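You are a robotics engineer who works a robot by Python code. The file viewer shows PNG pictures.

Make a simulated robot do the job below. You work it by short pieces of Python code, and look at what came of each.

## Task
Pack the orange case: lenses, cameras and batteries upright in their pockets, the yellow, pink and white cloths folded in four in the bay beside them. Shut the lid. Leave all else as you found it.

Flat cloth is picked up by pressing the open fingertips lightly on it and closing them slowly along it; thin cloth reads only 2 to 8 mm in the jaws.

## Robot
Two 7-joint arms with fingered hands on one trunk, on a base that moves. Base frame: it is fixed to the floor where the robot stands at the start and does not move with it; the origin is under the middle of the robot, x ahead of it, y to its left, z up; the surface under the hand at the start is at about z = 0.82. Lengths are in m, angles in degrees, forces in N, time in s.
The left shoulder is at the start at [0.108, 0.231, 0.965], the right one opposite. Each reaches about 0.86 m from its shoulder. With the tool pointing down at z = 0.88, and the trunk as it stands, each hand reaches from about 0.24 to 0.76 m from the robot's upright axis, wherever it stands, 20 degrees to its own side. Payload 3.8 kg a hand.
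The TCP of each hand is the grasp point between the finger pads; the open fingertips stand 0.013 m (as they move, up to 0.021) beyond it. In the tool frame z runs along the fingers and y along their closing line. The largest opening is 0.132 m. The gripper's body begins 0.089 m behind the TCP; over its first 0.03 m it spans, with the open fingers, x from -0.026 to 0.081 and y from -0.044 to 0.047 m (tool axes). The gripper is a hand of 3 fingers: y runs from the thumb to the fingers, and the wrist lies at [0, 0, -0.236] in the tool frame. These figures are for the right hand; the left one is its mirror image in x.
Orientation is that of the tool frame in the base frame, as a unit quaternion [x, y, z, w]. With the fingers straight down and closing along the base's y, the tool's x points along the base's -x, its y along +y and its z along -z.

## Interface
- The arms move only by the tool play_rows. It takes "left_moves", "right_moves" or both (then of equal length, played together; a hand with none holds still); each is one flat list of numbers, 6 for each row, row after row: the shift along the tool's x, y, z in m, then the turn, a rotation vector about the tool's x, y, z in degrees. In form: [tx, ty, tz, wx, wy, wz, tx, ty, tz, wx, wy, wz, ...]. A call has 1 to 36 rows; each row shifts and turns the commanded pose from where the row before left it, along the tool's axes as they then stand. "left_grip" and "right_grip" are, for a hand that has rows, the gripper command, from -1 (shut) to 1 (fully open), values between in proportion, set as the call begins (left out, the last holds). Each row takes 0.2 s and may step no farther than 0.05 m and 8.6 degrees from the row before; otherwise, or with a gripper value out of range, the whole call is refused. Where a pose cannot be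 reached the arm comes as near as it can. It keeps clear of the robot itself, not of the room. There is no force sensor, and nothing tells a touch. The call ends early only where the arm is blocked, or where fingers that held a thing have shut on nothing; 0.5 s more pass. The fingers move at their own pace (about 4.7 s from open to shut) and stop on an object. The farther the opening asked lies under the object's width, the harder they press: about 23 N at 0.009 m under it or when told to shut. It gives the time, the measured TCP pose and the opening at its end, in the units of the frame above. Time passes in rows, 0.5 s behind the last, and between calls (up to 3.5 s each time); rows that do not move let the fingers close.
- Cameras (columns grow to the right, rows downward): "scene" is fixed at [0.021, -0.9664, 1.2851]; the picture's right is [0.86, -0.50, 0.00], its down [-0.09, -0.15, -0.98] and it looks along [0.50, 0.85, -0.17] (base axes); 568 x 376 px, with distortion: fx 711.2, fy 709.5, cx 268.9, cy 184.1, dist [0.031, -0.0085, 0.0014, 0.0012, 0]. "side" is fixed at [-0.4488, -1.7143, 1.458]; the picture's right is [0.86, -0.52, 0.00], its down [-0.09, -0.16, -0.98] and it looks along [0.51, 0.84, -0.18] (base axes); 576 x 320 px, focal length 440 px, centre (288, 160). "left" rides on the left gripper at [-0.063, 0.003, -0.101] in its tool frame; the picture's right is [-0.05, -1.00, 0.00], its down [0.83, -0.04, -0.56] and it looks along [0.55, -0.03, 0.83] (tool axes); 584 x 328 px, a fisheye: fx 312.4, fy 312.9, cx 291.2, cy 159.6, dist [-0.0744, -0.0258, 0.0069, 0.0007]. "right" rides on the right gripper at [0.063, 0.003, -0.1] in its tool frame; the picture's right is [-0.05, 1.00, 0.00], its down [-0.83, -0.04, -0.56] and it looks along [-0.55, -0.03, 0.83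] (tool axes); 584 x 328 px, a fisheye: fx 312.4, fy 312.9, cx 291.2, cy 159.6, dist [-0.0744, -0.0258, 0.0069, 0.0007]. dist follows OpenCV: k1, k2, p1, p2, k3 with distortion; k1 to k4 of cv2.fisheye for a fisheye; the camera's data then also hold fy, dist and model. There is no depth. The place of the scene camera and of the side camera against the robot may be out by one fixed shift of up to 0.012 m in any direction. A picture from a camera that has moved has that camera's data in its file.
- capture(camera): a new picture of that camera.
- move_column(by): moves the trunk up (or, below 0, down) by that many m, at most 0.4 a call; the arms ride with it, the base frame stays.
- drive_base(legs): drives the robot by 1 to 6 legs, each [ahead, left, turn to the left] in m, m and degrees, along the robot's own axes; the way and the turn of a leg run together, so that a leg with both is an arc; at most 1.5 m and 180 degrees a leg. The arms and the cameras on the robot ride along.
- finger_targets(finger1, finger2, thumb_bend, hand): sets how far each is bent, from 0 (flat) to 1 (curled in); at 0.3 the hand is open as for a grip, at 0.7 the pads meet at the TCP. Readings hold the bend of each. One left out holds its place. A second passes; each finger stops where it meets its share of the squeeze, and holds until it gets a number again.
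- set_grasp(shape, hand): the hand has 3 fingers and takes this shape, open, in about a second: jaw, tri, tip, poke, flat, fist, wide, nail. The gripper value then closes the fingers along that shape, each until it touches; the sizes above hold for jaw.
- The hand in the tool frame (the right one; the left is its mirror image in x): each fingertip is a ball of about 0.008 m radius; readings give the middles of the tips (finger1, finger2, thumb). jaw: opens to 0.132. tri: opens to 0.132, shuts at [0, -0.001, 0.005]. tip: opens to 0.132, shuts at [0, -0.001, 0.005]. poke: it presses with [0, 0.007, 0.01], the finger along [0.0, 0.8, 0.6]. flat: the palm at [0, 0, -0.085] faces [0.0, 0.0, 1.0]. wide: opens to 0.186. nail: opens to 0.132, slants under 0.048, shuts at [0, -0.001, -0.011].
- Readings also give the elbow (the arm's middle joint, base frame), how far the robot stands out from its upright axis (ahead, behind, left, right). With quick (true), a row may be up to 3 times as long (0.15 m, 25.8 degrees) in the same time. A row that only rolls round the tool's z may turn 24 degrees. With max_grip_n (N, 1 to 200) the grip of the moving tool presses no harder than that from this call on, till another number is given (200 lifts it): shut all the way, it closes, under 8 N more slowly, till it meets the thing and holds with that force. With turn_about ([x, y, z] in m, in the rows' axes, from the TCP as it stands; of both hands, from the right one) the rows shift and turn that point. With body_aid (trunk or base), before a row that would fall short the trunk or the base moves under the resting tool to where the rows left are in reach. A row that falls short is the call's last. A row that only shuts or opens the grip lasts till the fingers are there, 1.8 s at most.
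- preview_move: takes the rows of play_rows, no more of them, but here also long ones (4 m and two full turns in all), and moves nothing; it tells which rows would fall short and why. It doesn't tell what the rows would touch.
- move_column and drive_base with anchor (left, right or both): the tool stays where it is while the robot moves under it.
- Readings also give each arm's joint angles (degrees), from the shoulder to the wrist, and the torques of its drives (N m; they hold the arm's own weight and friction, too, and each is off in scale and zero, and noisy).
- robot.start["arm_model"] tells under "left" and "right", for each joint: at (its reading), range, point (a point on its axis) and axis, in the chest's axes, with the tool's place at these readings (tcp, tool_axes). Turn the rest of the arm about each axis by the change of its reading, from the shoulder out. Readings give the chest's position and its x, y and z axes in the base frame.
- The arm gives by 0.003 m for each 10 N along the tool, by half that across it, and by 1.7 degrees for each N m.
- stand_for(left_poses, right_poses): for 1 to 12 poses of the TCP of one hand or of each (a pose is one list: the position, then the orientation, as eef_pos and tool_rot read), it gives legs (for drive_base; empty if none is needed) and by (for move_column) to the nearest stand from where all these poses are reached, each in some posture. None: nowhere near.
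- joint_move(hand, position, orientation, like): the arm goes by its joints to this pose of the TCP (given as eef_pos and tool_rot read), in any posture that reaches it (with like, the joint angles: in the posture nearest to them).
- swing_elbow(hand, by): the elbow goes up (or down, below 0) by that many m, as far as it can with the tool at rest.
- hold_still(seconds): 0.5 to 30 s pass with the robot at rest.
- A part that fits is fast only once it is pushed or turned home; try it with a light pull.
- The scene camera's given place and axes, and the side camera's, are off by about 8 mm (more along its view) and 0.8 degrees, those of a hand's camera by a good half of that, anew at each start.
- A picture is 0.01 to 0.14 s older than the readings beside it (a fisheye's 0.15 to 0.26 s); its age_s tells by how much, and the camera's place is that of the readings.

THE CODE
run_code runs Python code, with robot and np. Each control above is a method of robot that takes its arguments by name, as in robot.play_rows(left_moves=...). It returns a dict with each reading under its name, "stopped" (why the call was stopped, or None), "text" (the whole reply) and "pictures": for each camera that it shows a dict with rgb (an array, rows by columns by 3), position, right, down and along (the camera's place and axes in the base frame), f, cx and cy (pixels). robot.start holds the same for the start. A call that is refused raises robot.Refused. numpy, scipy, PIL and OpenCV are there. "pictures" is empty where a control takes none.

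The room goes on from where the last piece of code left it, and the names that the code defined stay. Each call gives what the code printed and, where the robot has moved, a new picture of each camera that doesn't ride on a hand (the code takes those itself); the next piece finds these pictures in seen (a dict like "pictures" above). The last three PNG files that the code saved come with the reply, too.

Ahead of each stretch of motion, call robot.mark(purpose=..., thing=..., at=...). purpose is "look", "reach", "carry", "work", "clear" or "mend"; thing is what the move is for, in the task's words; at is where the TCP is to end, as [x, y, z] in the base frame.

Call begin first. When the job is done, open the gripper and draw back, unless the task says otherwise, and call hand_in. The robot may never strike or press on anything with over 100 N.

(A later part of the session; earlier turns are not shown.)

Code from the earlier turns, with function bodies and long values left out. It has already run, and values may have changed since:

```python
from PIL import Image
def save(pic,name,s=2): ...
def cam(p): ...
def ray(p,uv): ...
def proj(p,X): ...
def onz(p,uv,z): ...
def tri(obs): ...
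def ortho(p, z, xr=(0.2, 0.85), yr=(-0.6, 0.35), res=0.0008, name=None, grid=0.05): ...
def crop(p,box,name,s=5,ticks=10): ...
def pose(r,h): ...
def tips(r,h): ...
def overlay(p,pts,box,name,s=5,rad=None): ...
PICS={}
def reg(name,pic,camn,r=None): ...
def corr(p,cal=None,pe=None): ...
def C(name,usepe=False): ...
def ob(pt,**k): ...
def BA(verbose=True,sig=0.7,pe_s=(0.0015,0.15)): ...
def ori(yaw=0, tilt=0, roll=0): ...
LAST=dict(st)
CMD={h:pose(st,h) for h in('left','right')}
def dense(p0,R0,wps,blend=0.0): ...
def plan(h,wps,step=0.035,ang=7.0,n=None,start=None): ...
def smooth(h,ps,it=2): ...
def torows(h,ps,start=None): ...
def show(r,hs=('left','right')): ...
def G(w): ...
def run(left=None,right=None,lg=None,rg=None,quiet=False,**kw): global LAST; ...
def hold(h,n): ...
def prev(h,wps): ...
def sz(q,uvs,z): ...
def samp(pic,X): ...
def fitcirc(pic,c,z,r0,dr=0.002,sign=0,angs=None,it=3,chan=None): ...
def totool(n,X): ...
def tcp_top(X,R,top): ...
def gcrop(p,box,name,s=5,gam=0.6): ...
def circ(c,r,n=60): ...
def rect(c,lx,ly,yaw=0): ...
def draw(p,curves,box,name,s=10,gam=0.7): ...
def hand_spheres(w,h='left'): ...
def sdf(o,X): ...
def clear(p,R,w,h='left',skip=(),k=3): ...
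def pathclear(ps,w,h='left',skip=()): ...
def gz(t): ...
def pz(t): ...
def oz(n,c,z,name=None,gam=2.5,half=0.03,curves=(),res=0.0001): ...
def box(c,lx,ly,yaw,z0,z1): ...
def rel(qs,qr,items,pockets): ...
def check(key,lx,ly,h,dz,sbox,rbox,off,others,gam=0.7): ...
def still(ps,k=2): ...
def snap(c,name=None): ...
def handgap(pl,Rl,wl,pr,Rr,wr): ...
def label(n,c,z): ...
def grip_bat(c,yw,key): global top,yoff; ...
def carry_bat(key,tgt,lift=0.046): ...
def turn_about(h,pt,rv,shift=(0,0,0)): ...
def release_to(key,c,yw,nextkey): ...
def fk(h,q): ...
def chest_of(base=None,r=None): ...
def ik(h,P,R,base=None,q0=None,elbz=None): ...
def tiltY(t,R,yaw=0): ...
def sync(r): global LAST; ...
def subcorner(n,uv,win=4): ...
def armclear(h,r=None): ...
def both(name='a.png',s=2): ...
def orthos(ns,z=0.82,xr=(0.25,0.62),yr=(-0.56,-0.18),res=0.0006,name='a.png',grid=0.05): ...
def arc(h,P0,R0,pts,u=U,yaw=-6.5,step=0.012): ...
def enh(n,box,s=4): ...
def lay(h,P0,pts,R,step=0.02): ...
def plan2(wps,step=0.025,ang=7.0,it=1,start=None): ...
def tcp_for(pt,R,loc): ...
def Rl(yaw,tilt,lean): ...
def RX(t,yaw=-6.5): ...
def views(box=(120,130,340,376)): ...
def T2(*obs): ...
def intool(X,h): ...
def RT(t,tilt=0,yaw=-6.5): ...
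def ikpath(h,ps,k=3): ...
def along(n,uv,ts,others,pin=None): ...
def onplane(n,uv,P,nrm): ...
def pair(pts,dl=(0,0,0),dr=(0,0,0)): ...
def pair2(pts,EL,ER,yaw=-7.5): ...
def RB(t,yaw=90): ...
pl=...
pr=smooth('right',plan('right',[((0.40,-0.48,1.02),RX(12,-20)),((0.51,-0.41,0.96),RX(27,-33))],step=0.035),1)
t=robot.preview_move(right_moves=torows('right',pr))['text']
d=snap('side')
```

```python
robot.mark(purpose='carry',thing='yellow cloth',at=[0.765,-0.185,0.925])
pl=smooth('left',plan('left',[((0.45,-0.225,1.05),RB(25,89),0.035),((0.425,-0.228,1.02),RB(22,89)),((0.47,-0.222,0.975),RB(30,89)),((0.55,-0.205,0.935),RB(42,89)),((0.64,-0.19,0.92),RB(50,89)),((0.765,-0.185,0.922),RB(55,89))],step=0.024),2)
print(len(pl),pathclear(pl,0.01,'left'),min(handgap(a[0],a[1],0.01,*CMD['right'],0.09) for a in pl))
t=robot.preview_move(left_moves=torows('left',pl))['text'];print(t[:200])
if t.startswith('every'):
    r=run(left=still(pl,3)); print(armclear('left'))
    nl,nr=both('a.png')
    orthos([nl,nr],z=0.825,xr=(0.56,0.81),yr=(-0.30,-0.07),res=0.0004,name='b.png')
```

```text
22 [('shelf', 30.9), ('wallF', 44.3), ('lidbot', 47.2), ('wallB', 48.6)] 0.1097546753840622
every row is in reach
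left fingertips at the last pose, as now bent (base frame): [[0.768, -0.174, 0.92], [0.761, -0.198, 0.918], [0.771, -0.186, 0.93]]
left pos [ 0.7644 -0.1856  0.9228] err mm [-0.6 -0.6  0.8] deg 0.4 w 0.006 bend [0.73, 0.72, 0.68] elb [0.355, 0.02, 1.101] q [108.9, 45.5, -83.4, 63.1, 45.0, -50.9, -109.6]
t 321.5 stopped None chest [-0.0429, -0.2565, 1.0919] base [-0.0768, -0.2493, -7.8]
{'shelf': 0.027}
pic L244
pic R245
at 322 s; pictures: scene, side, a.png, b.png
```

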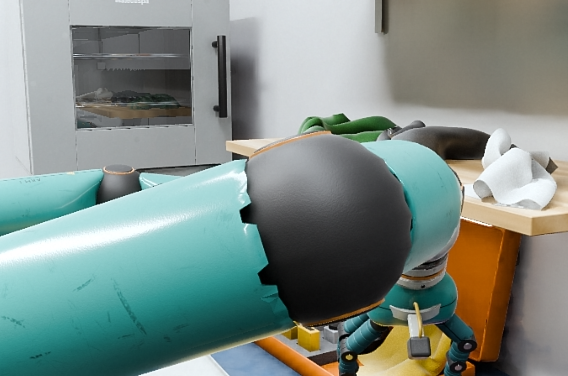

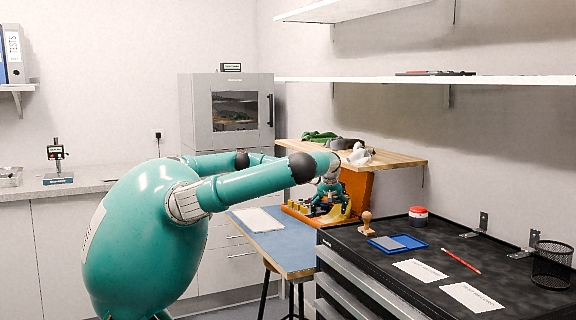

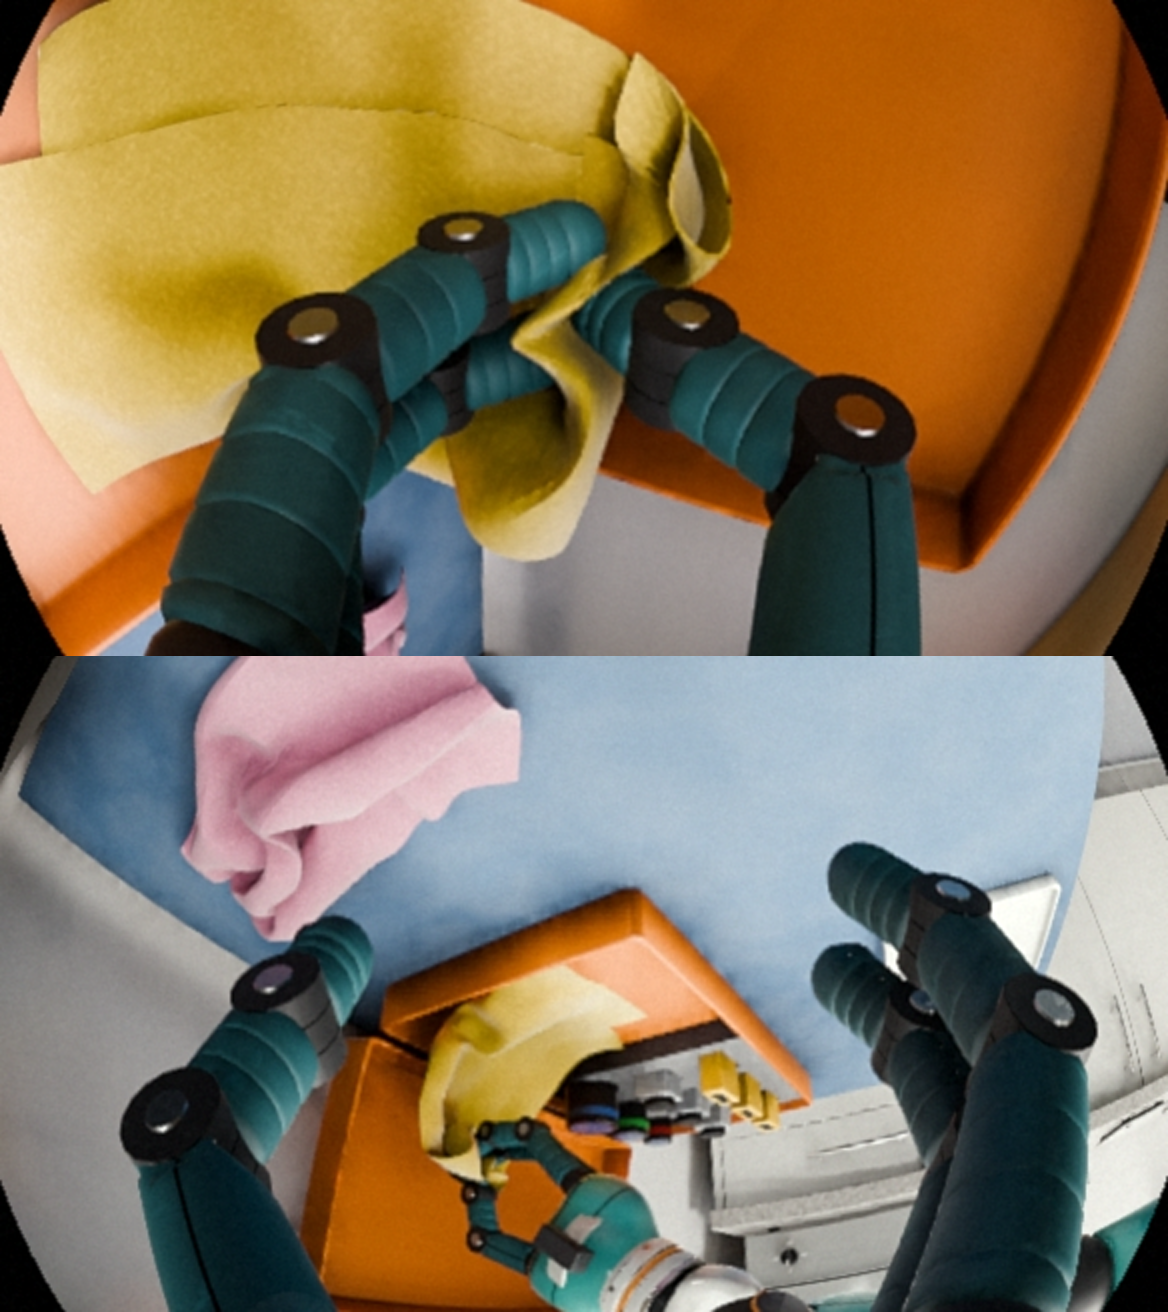

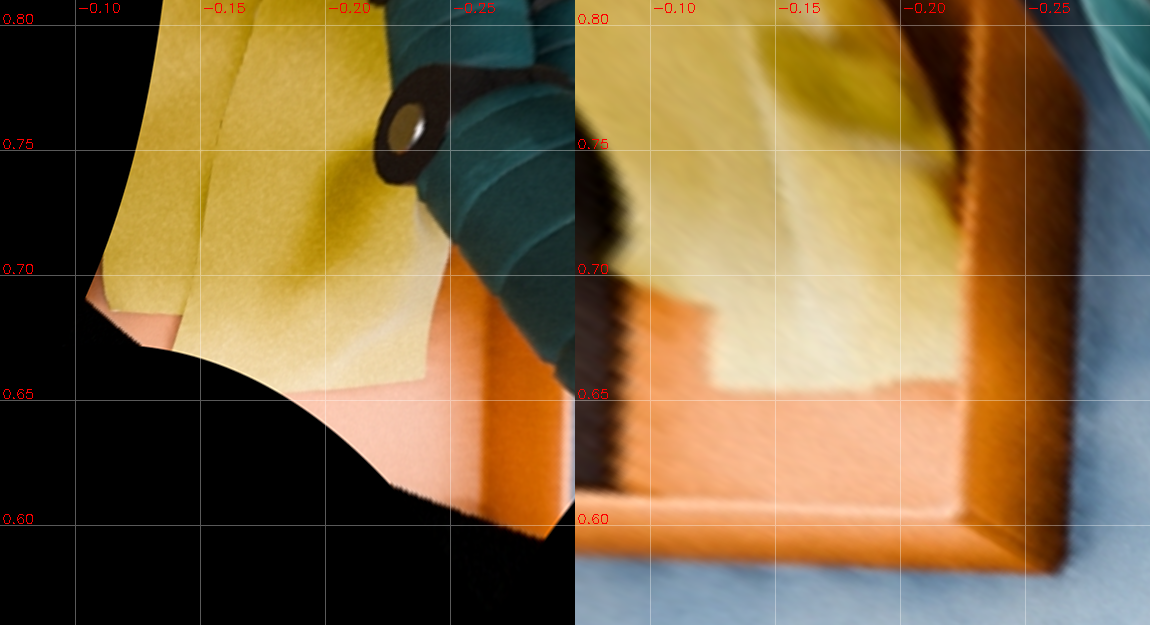

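```python
robot.mark(purpose='work',thing='yellow cloth',at=[0.70,-0.175,0.847])
pl=smooth('left',plan('left',[((0.755,-0.182,0.895),RB(50,89)),((0.728,-0.178,0.866),RB(42,89)),((0.70,-0.175,0.848),RB(34,89))],step=0.014),1)
print(len(pl),pathclear(pl,0.01,'left'))
r=run(left=still(pl,2))
nl,nr=both('a.png')
```

```text
9 [('table', 10.6), ('shelf', 34.3), ('wallB', 34.5), ('wallF', 36.6)]
left pos [ 0.699  -0.1759  0.849 ] err mm [-1.  -0.9  1. ] deg 0.2 w 0.006 bend [0.73, 0.72, 0.67] elb [0.353, 0.0301, 1.0932] q [106.8, 47.0, -82.8, 65.5, 65.7, -59.4, -121.2]
t 323.8 stopped None chest [-0.0429, -0.2564, 1.092] base [-0.0767, -0.2493, -7.8]
pic L246
pic R247
at 324 s; pictures: scene, side, a.png
```

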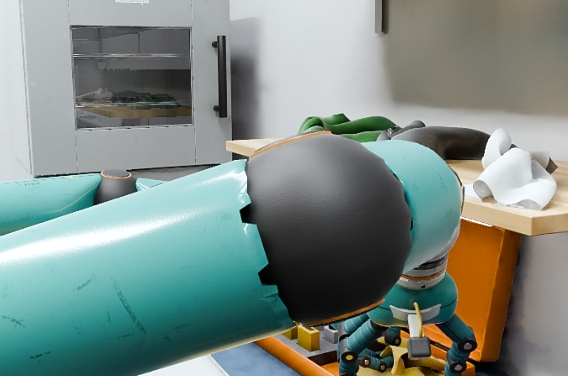

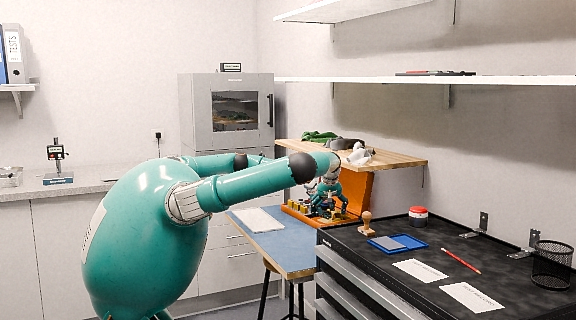

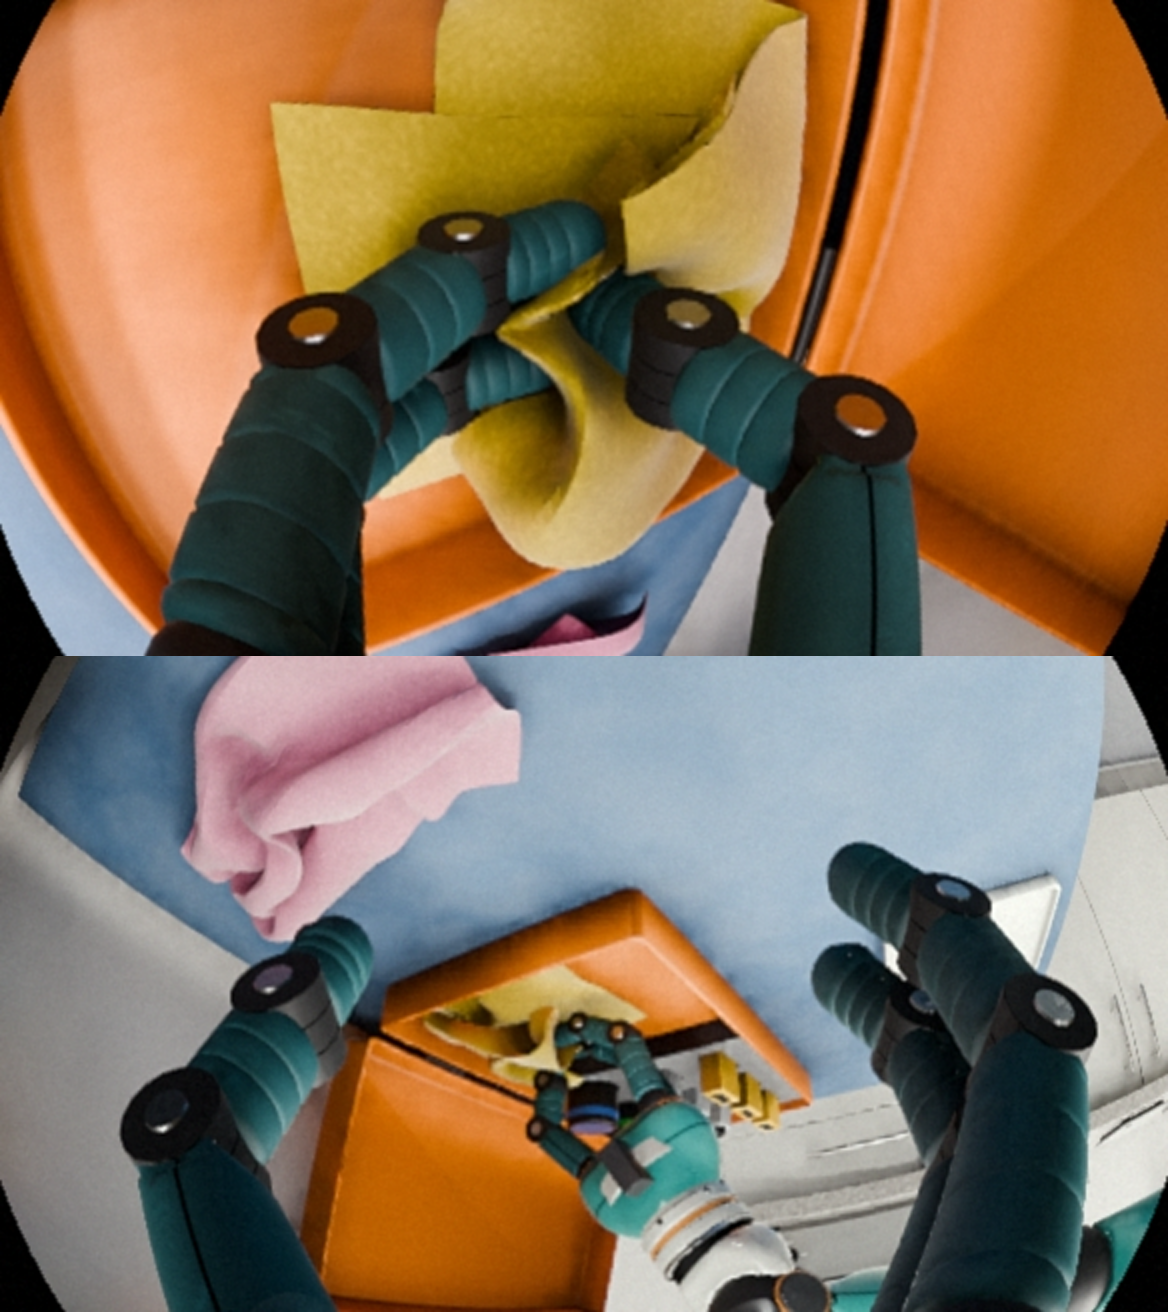

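```python
nl,nr=both('a.png')
Image.fromarray(crop(PICS[nr],(150,40,400,220),None,5)).save('b.png')
d=snap('side'); Image.fromarray(crop(PICS[d],(0,0,576,320),None,2)).save('c.png')
print(LAST['text'])
print(tips(LAST,'left'))
```

```text
pic L248
pic R249
pic D250
t: 323.8
left_eef_pos: [0.699, -0.1759, 0.849]
left_tool_rot: [-0.671, 0.681, -0.21, 0.203]
left_grip_width: 0.006
left_shape: jaw
left_bend: [0.73, 0.72, 0.67]
left_fingertips: [[-0.0119, -0.0001, 0.0046], [0.0126, 0.0051, 0.0007], [0.0, -0.0089, 0.002]]
left_joint angles: [106.8, 47.0, -82.8, 65.5, 65.7, -59.4, -121.2]
left_joint torques: [26.25, 5.54, 6.26, -1.06, -0.26, 0.32, -0.07]
left_elbow: [0.353, 0.0301, 1.0932]
right_eef_pos: [0.5092, -0.4096, 0.9604]
right_tool_rot: [-0.467, 0.854, 0.111, 0.203]
right_grip_width: 0.0872
right_shape: jaw
right_bend: [0.43, 0.43, 0.44]
right_fingertips: [[0.012, 0.0531, 0.0053], [-0.0124, 0.0516, 0.0052], [0.0, -0.0535, 0.004]]
right_joint angles: [127.8, 61.6, -96.5, 88.5, 117.6, -55.7, -107.6]
right_joint torques: [16.35, 2.67, 6.62, -1.6, 0.08, 0.36, 0.0]
right_elbow: [0.216, -0.6791, 1.206]
left joints allow a turn about the tool's z of: [50.0, -360.0]
trunk travel left (down, up): [-0.392, 0.089]
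robot x, y, heading: [-0.0767, -0.2493, -7.8]
stands out: [0.79, 0.28, 0.41, 0.46]
chest position: [-0.0429, -0.2564, 1.092]
chest axes: [[0.8988, -0.1228, -0.4208], [0.1354, 0.9908, 0.0], [0.417, -0.057, 0.9071]]
[[ 0.7018 -0.1641  0.8452]
 [ 0.695  -0.1885  0.8456]
 [ 0.7075 -0.176   0.8523]]
at 324 s; pictures: a.png, b.png, c.png
```

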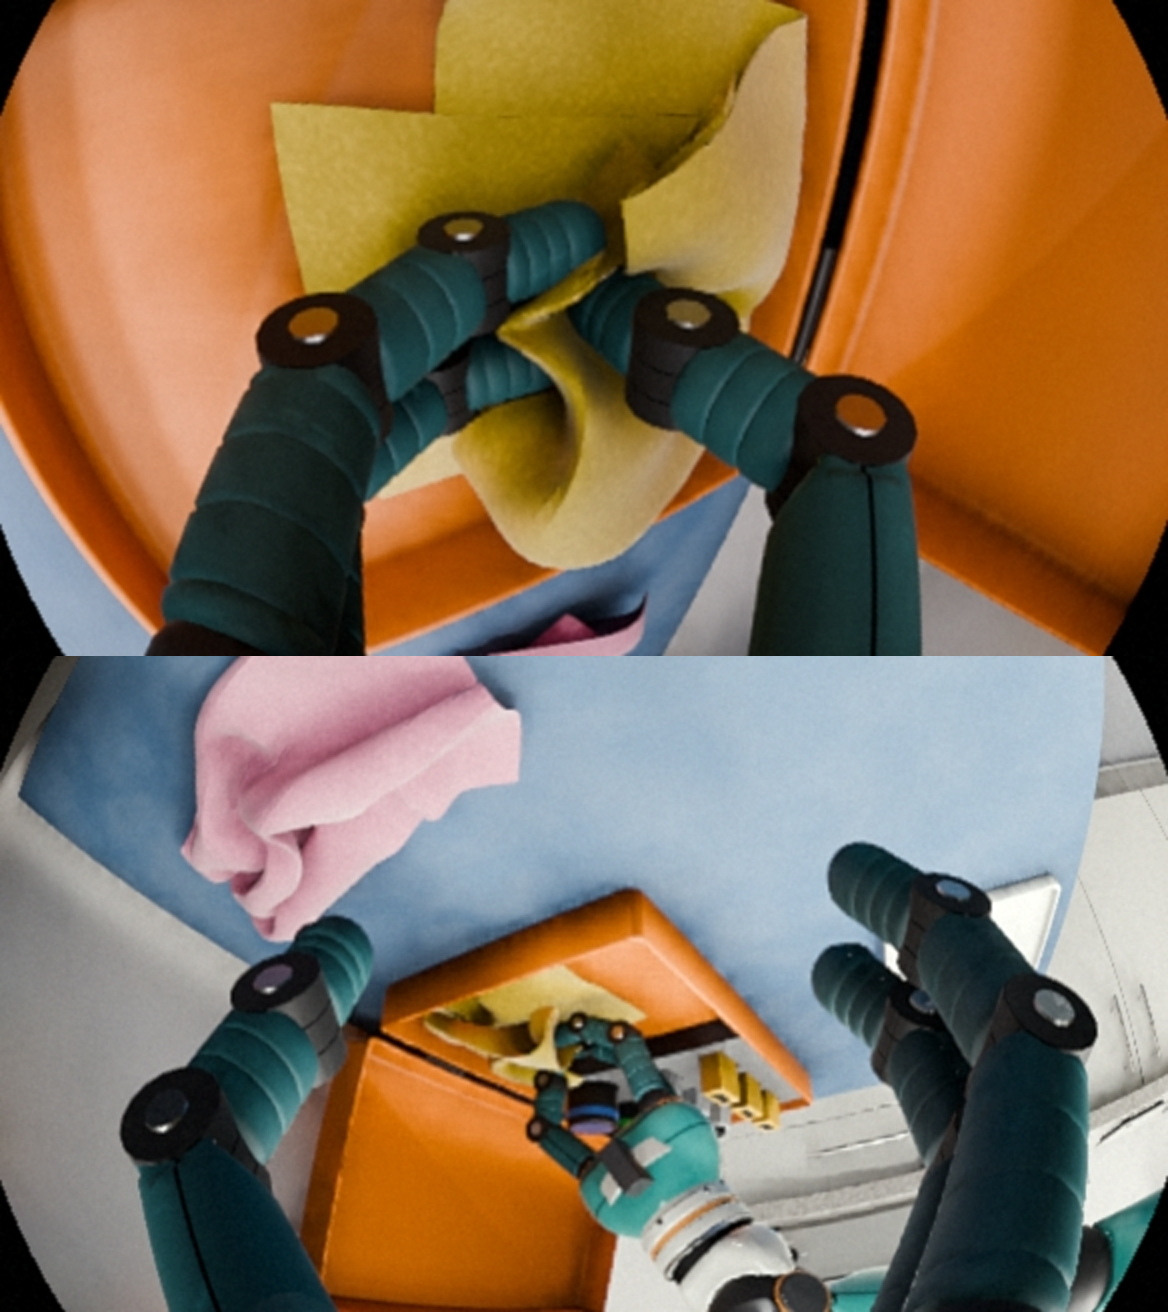

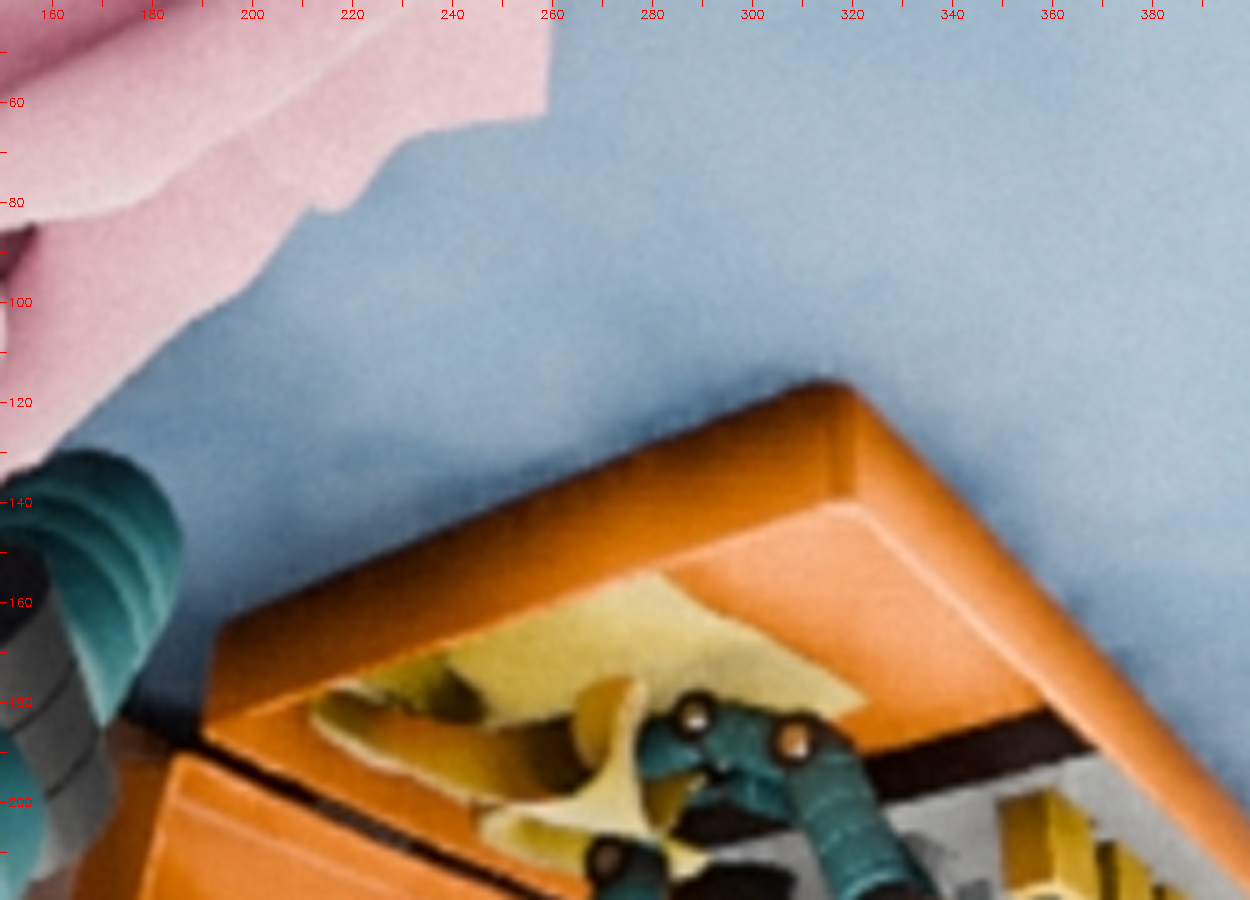

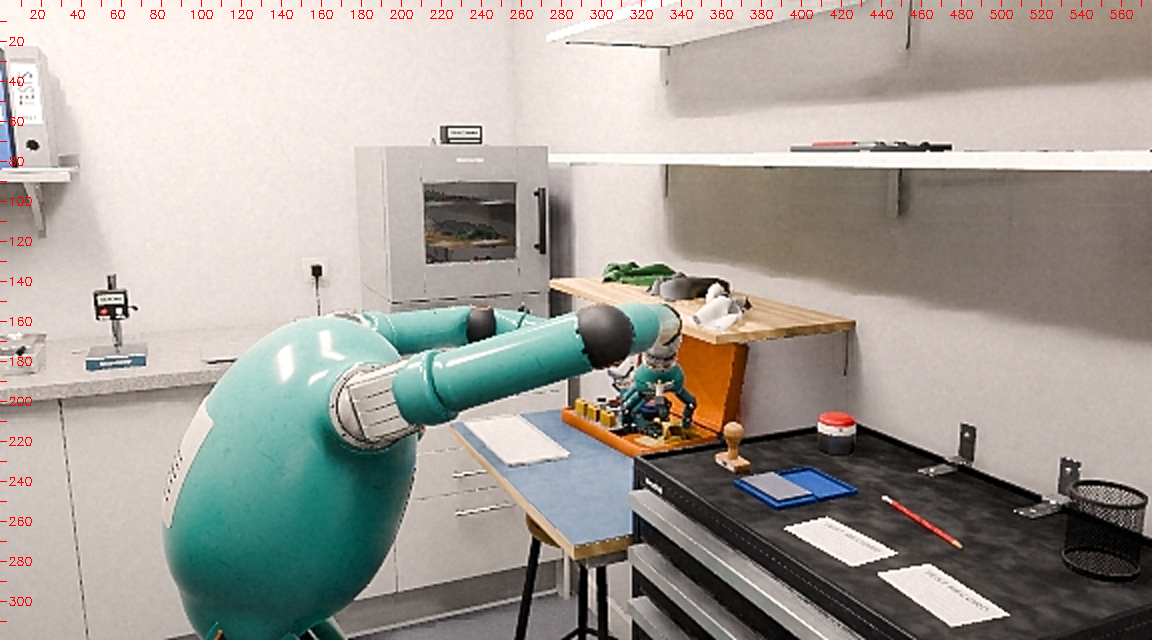

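```python
robot.mark(purpose='work',thing='yellow cloth',at=[0.688,-0.175,0.848])
ps=plan('left',[((0.688,-0.175,0.847),RB(30,89),0.006)])
print(pathclear(ps,0.04,'left'))
run(left=still(ps,1),quiet=True)
run(left=hold('left',6),lg=G(0.034))
print(tips(LAST,'left'))
nl,nr=both('a.png')
Image.fromarray(crop(PICS[nr],(190,120,360,230),None,7)).save('b.png')
```

```text
[('table', 2.3), ('wallF', 21.4), ('shelf', 37.1), ('items', 38.8)]
left pos [ 0.687  -0.1763  0.8473] err mm [-1.  -1.3  0.3] deg 0.3 w 0.0345 bend [0.6, 0.6, 0.59] elb [0.3531, 0.029, 1.0951] q [107.1, 46.9, -81.9, 65.0, 69.6, -62.3, -123.8]
t 326.9 stopped None chest [-0.0429, -0.2564, 1.092] base [-0.0768, -0.2493, -7.8]
[[ 0.6681 -0.1642  0.8307]
 [ 0.6685 -0.1876  0.8302]
 [ 0.713  -0.1764  0.8573]]
pic L251
pic R252
at 327 s; pictures: scene, side, a.png, b.png
```

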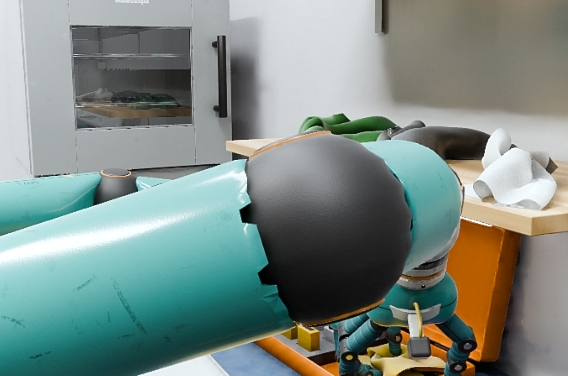

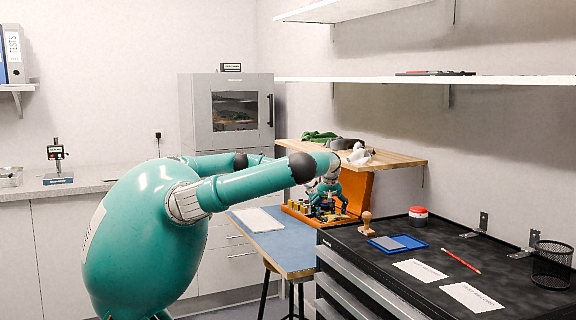

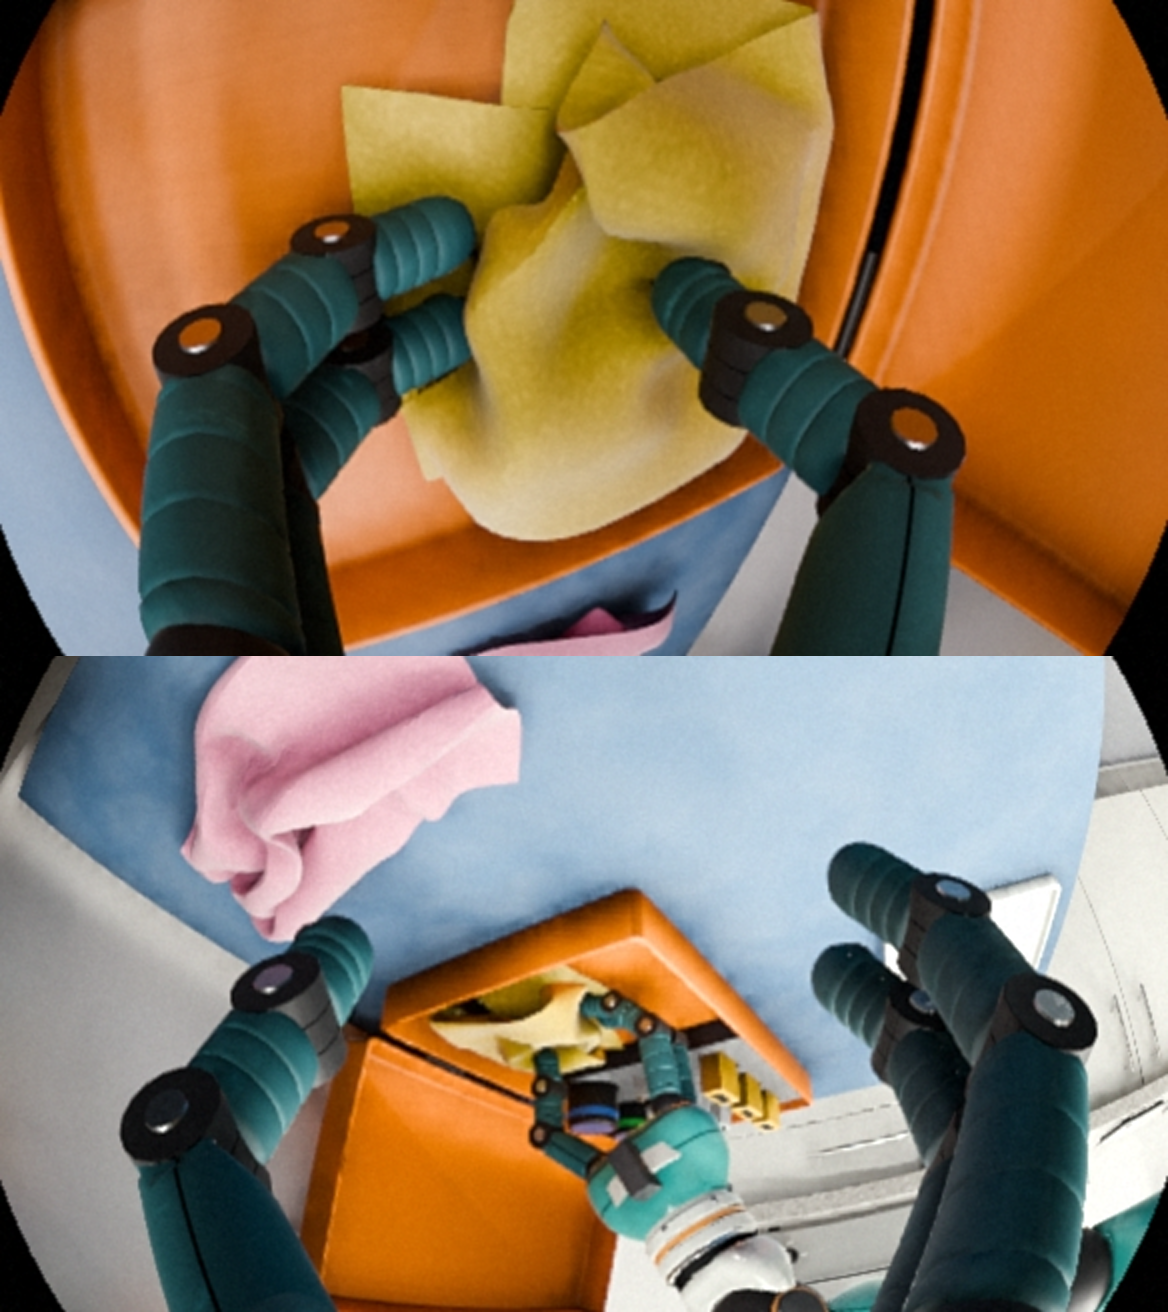

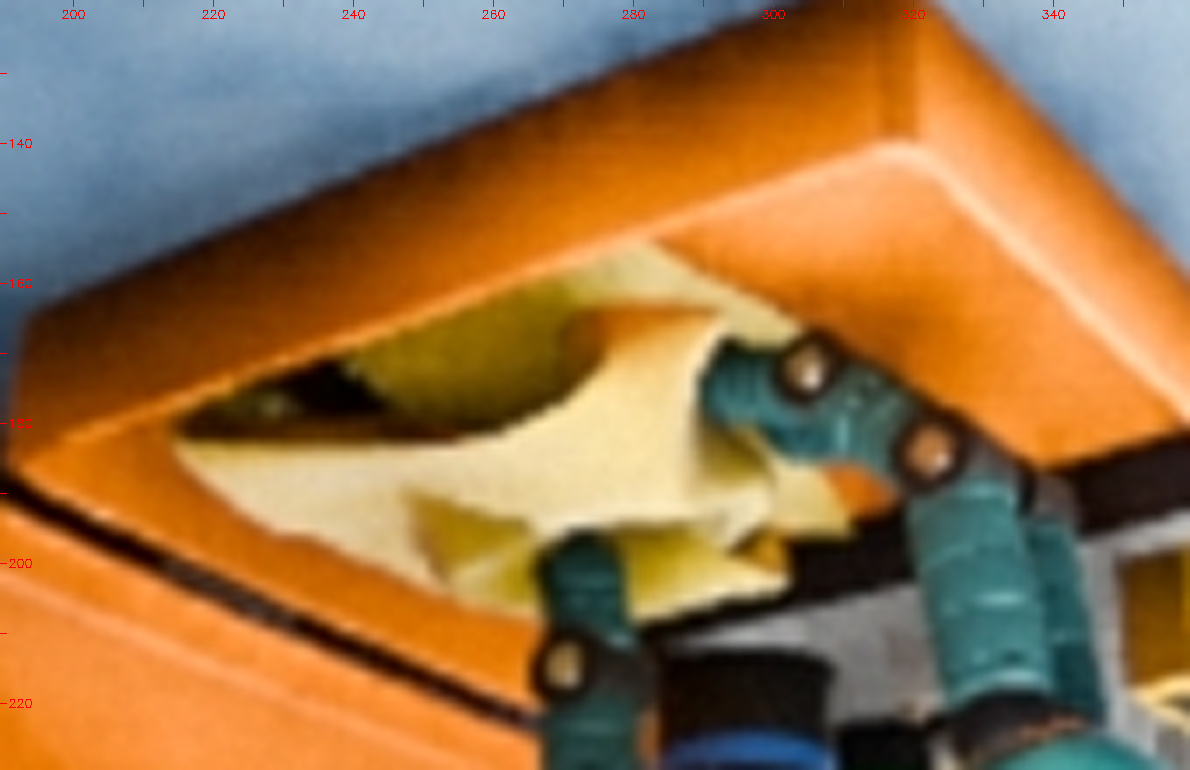

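```python
robot.mark(purpose='clear',thing='yellow cloth',at=[0.672,-0.19,0.905])
ps=plan('left',[((0.682,-0.175,0.855),RB(30,89),0.01),((0.672,-0.19,0.905),RB(38,89),0.025)])
print(pathclear(ps,0.05,'left'))
run(left=still(ps,3),lg=G(0.05))
nl,nr=both('a.png')
Image.fromarray(crop(PICS[nr],(190,120,360,230),None,7)).save('b.png')
orthos([nl],z=0.83,xr=(0.58,0.80),yr=(-0.29,-0.08),res=0.00025,name='c.png',grid=0.02)
```

```text
[('table', 8.1), ('wallF', 15.5), ('shelf', 20.7), ('items', 48.8)]
left pos [ 0.6713 -0.1906  0.9061] err mm [-0.7 -0.6  1.1] deg 0.2 w 0.0495 bend [0.55, 0.55, 0.55] elb [0.347, 0.0499, 1.126] q [111.4, 51.9, -83.1, 79.1, 61.5, -64.9, -111.8]
t 328.4 stopped None chest [-0.0433, -0.2561, 1.0927] base [-0.0767, -0.2493, -7.8]
pic L253
pic R254
at 328 s; pictures: scene, side, a.png, b.png, c.png
```

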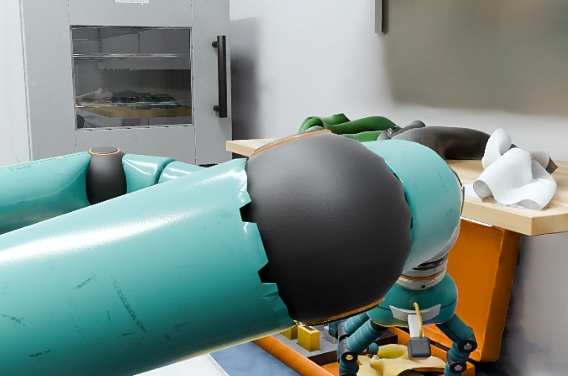

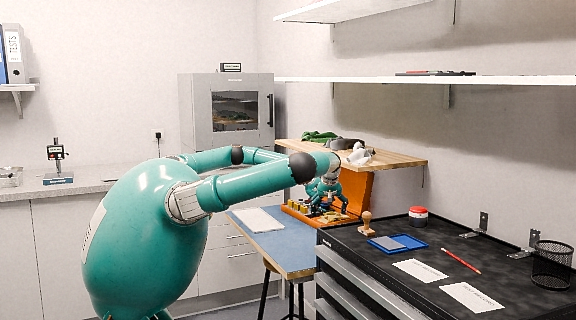

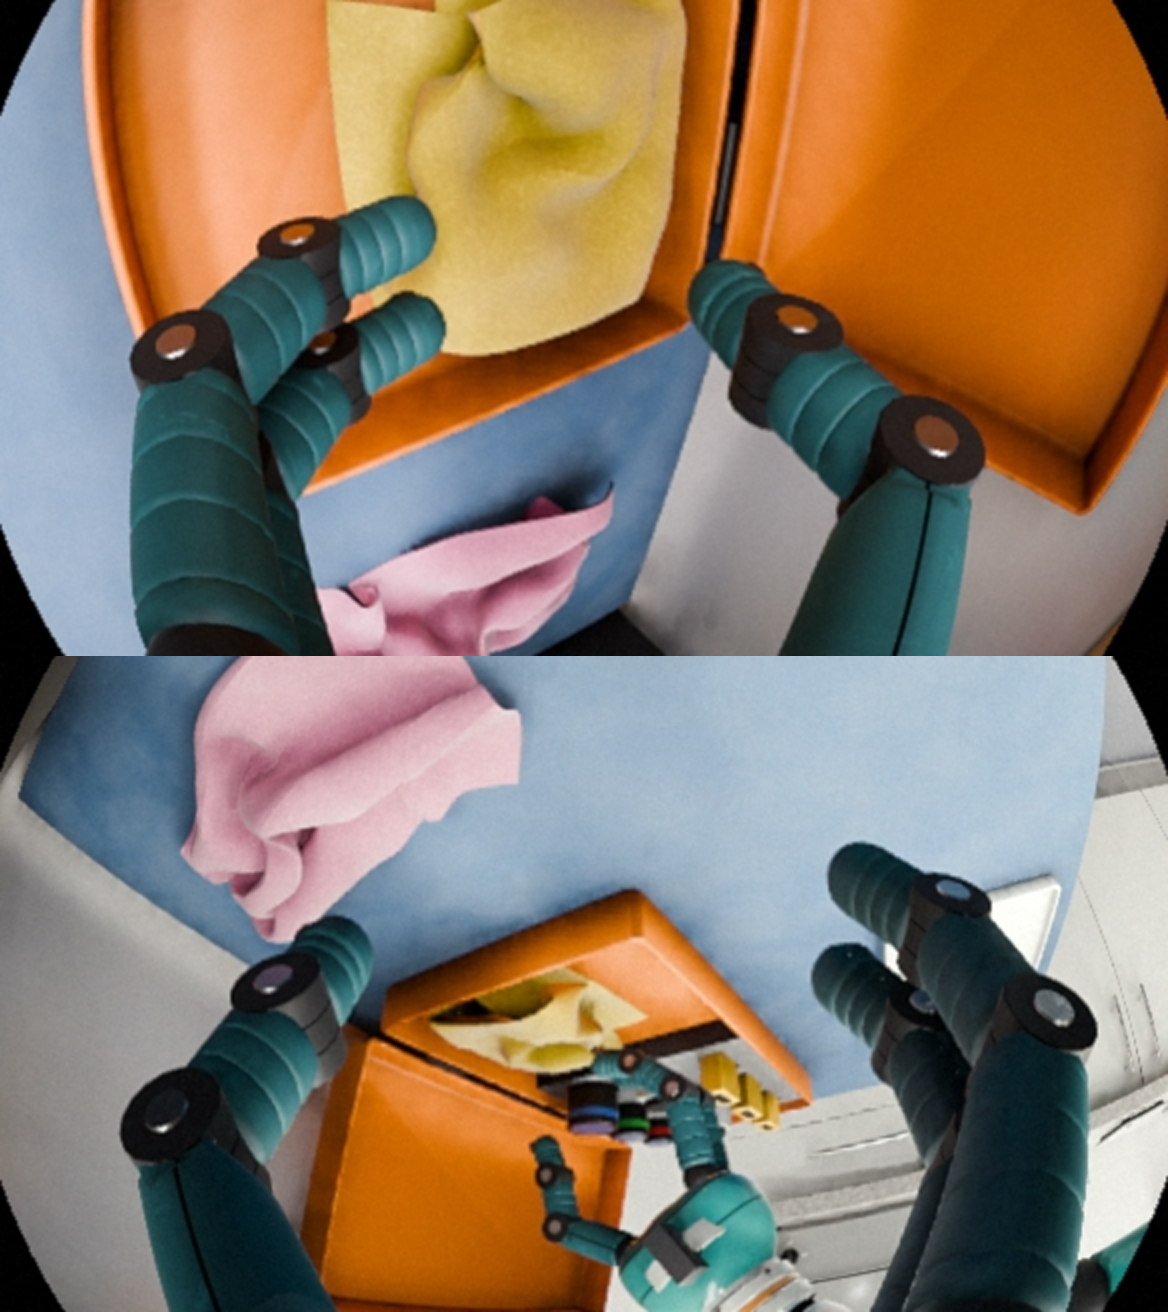

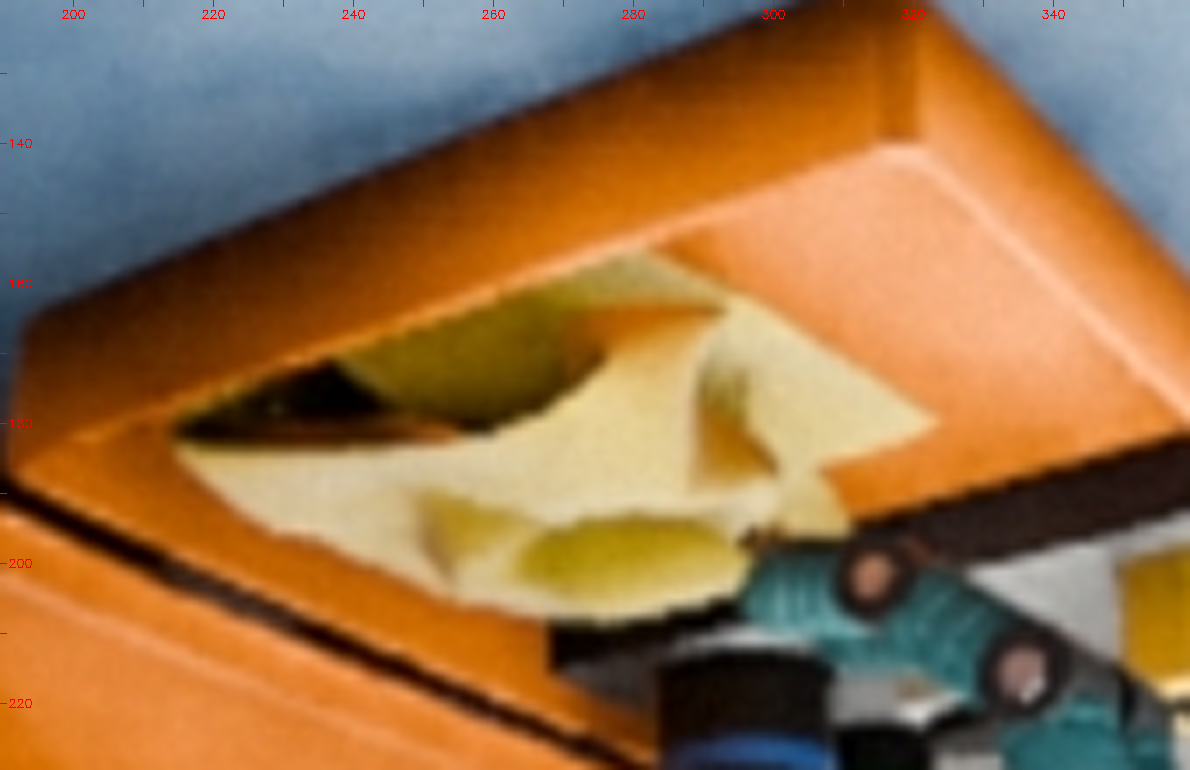

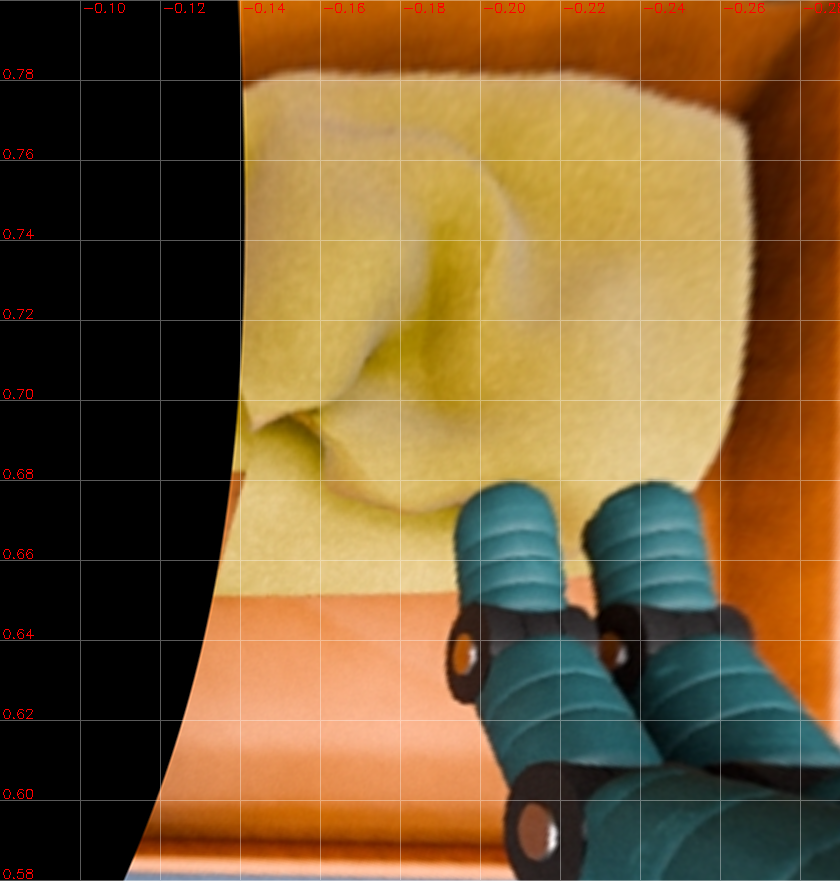

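```python
Image.fromarray(np.vstack([enh('L251',(150,0,430,170),4),enh('L253',(130,0,410,150),4)])).save('a.png')
Image.fromarray(np.vstack([enh('R252',(205,145,335,220),9),enh('R254',(205,145,335,220),9)])).save('b.png')
T2(('L251',(280,65)),('L253',(235,7)))
for uv in [(302.5,11),(280,65)]:
    for z in (0.83,0.84,0.85,0.86):
        X=onz(C('L251'),[uv],z)[0]; print(uv,X.round(3),proj(C('R252'),X[None]).round(0))
```

```text
[ 0.6837 -0.1413  0.8496] [0.0007, 0.0007]
(302.5, 11) [ 0.705 -0.126  0.83 ] [[296. 191.]]
(302.5, 11) [ 0.698 -0.124  0.84 ] [[300. 196.]]
(302.5, 11) [ 0.692 -0.123  0.85 ] [[304. 202.]]
(302.5, 11) [ 0.686 -0.122  0.86 ] [[308. 207.]]
(280, 65) [ 0.695 -0.148  0.83 ] [[292. 185.]]
(280, 65) [ 0.69  -0.145  0.84 ] [[297. 191.]]
(280, 65) [ 0.684 -0.141  0.85 ] [[301. 197.]]
(280, 65) [ 0.679 -0.138  0.86 ] [[306. 203.]]
at 328 s; pictures: a.png, b.png
```

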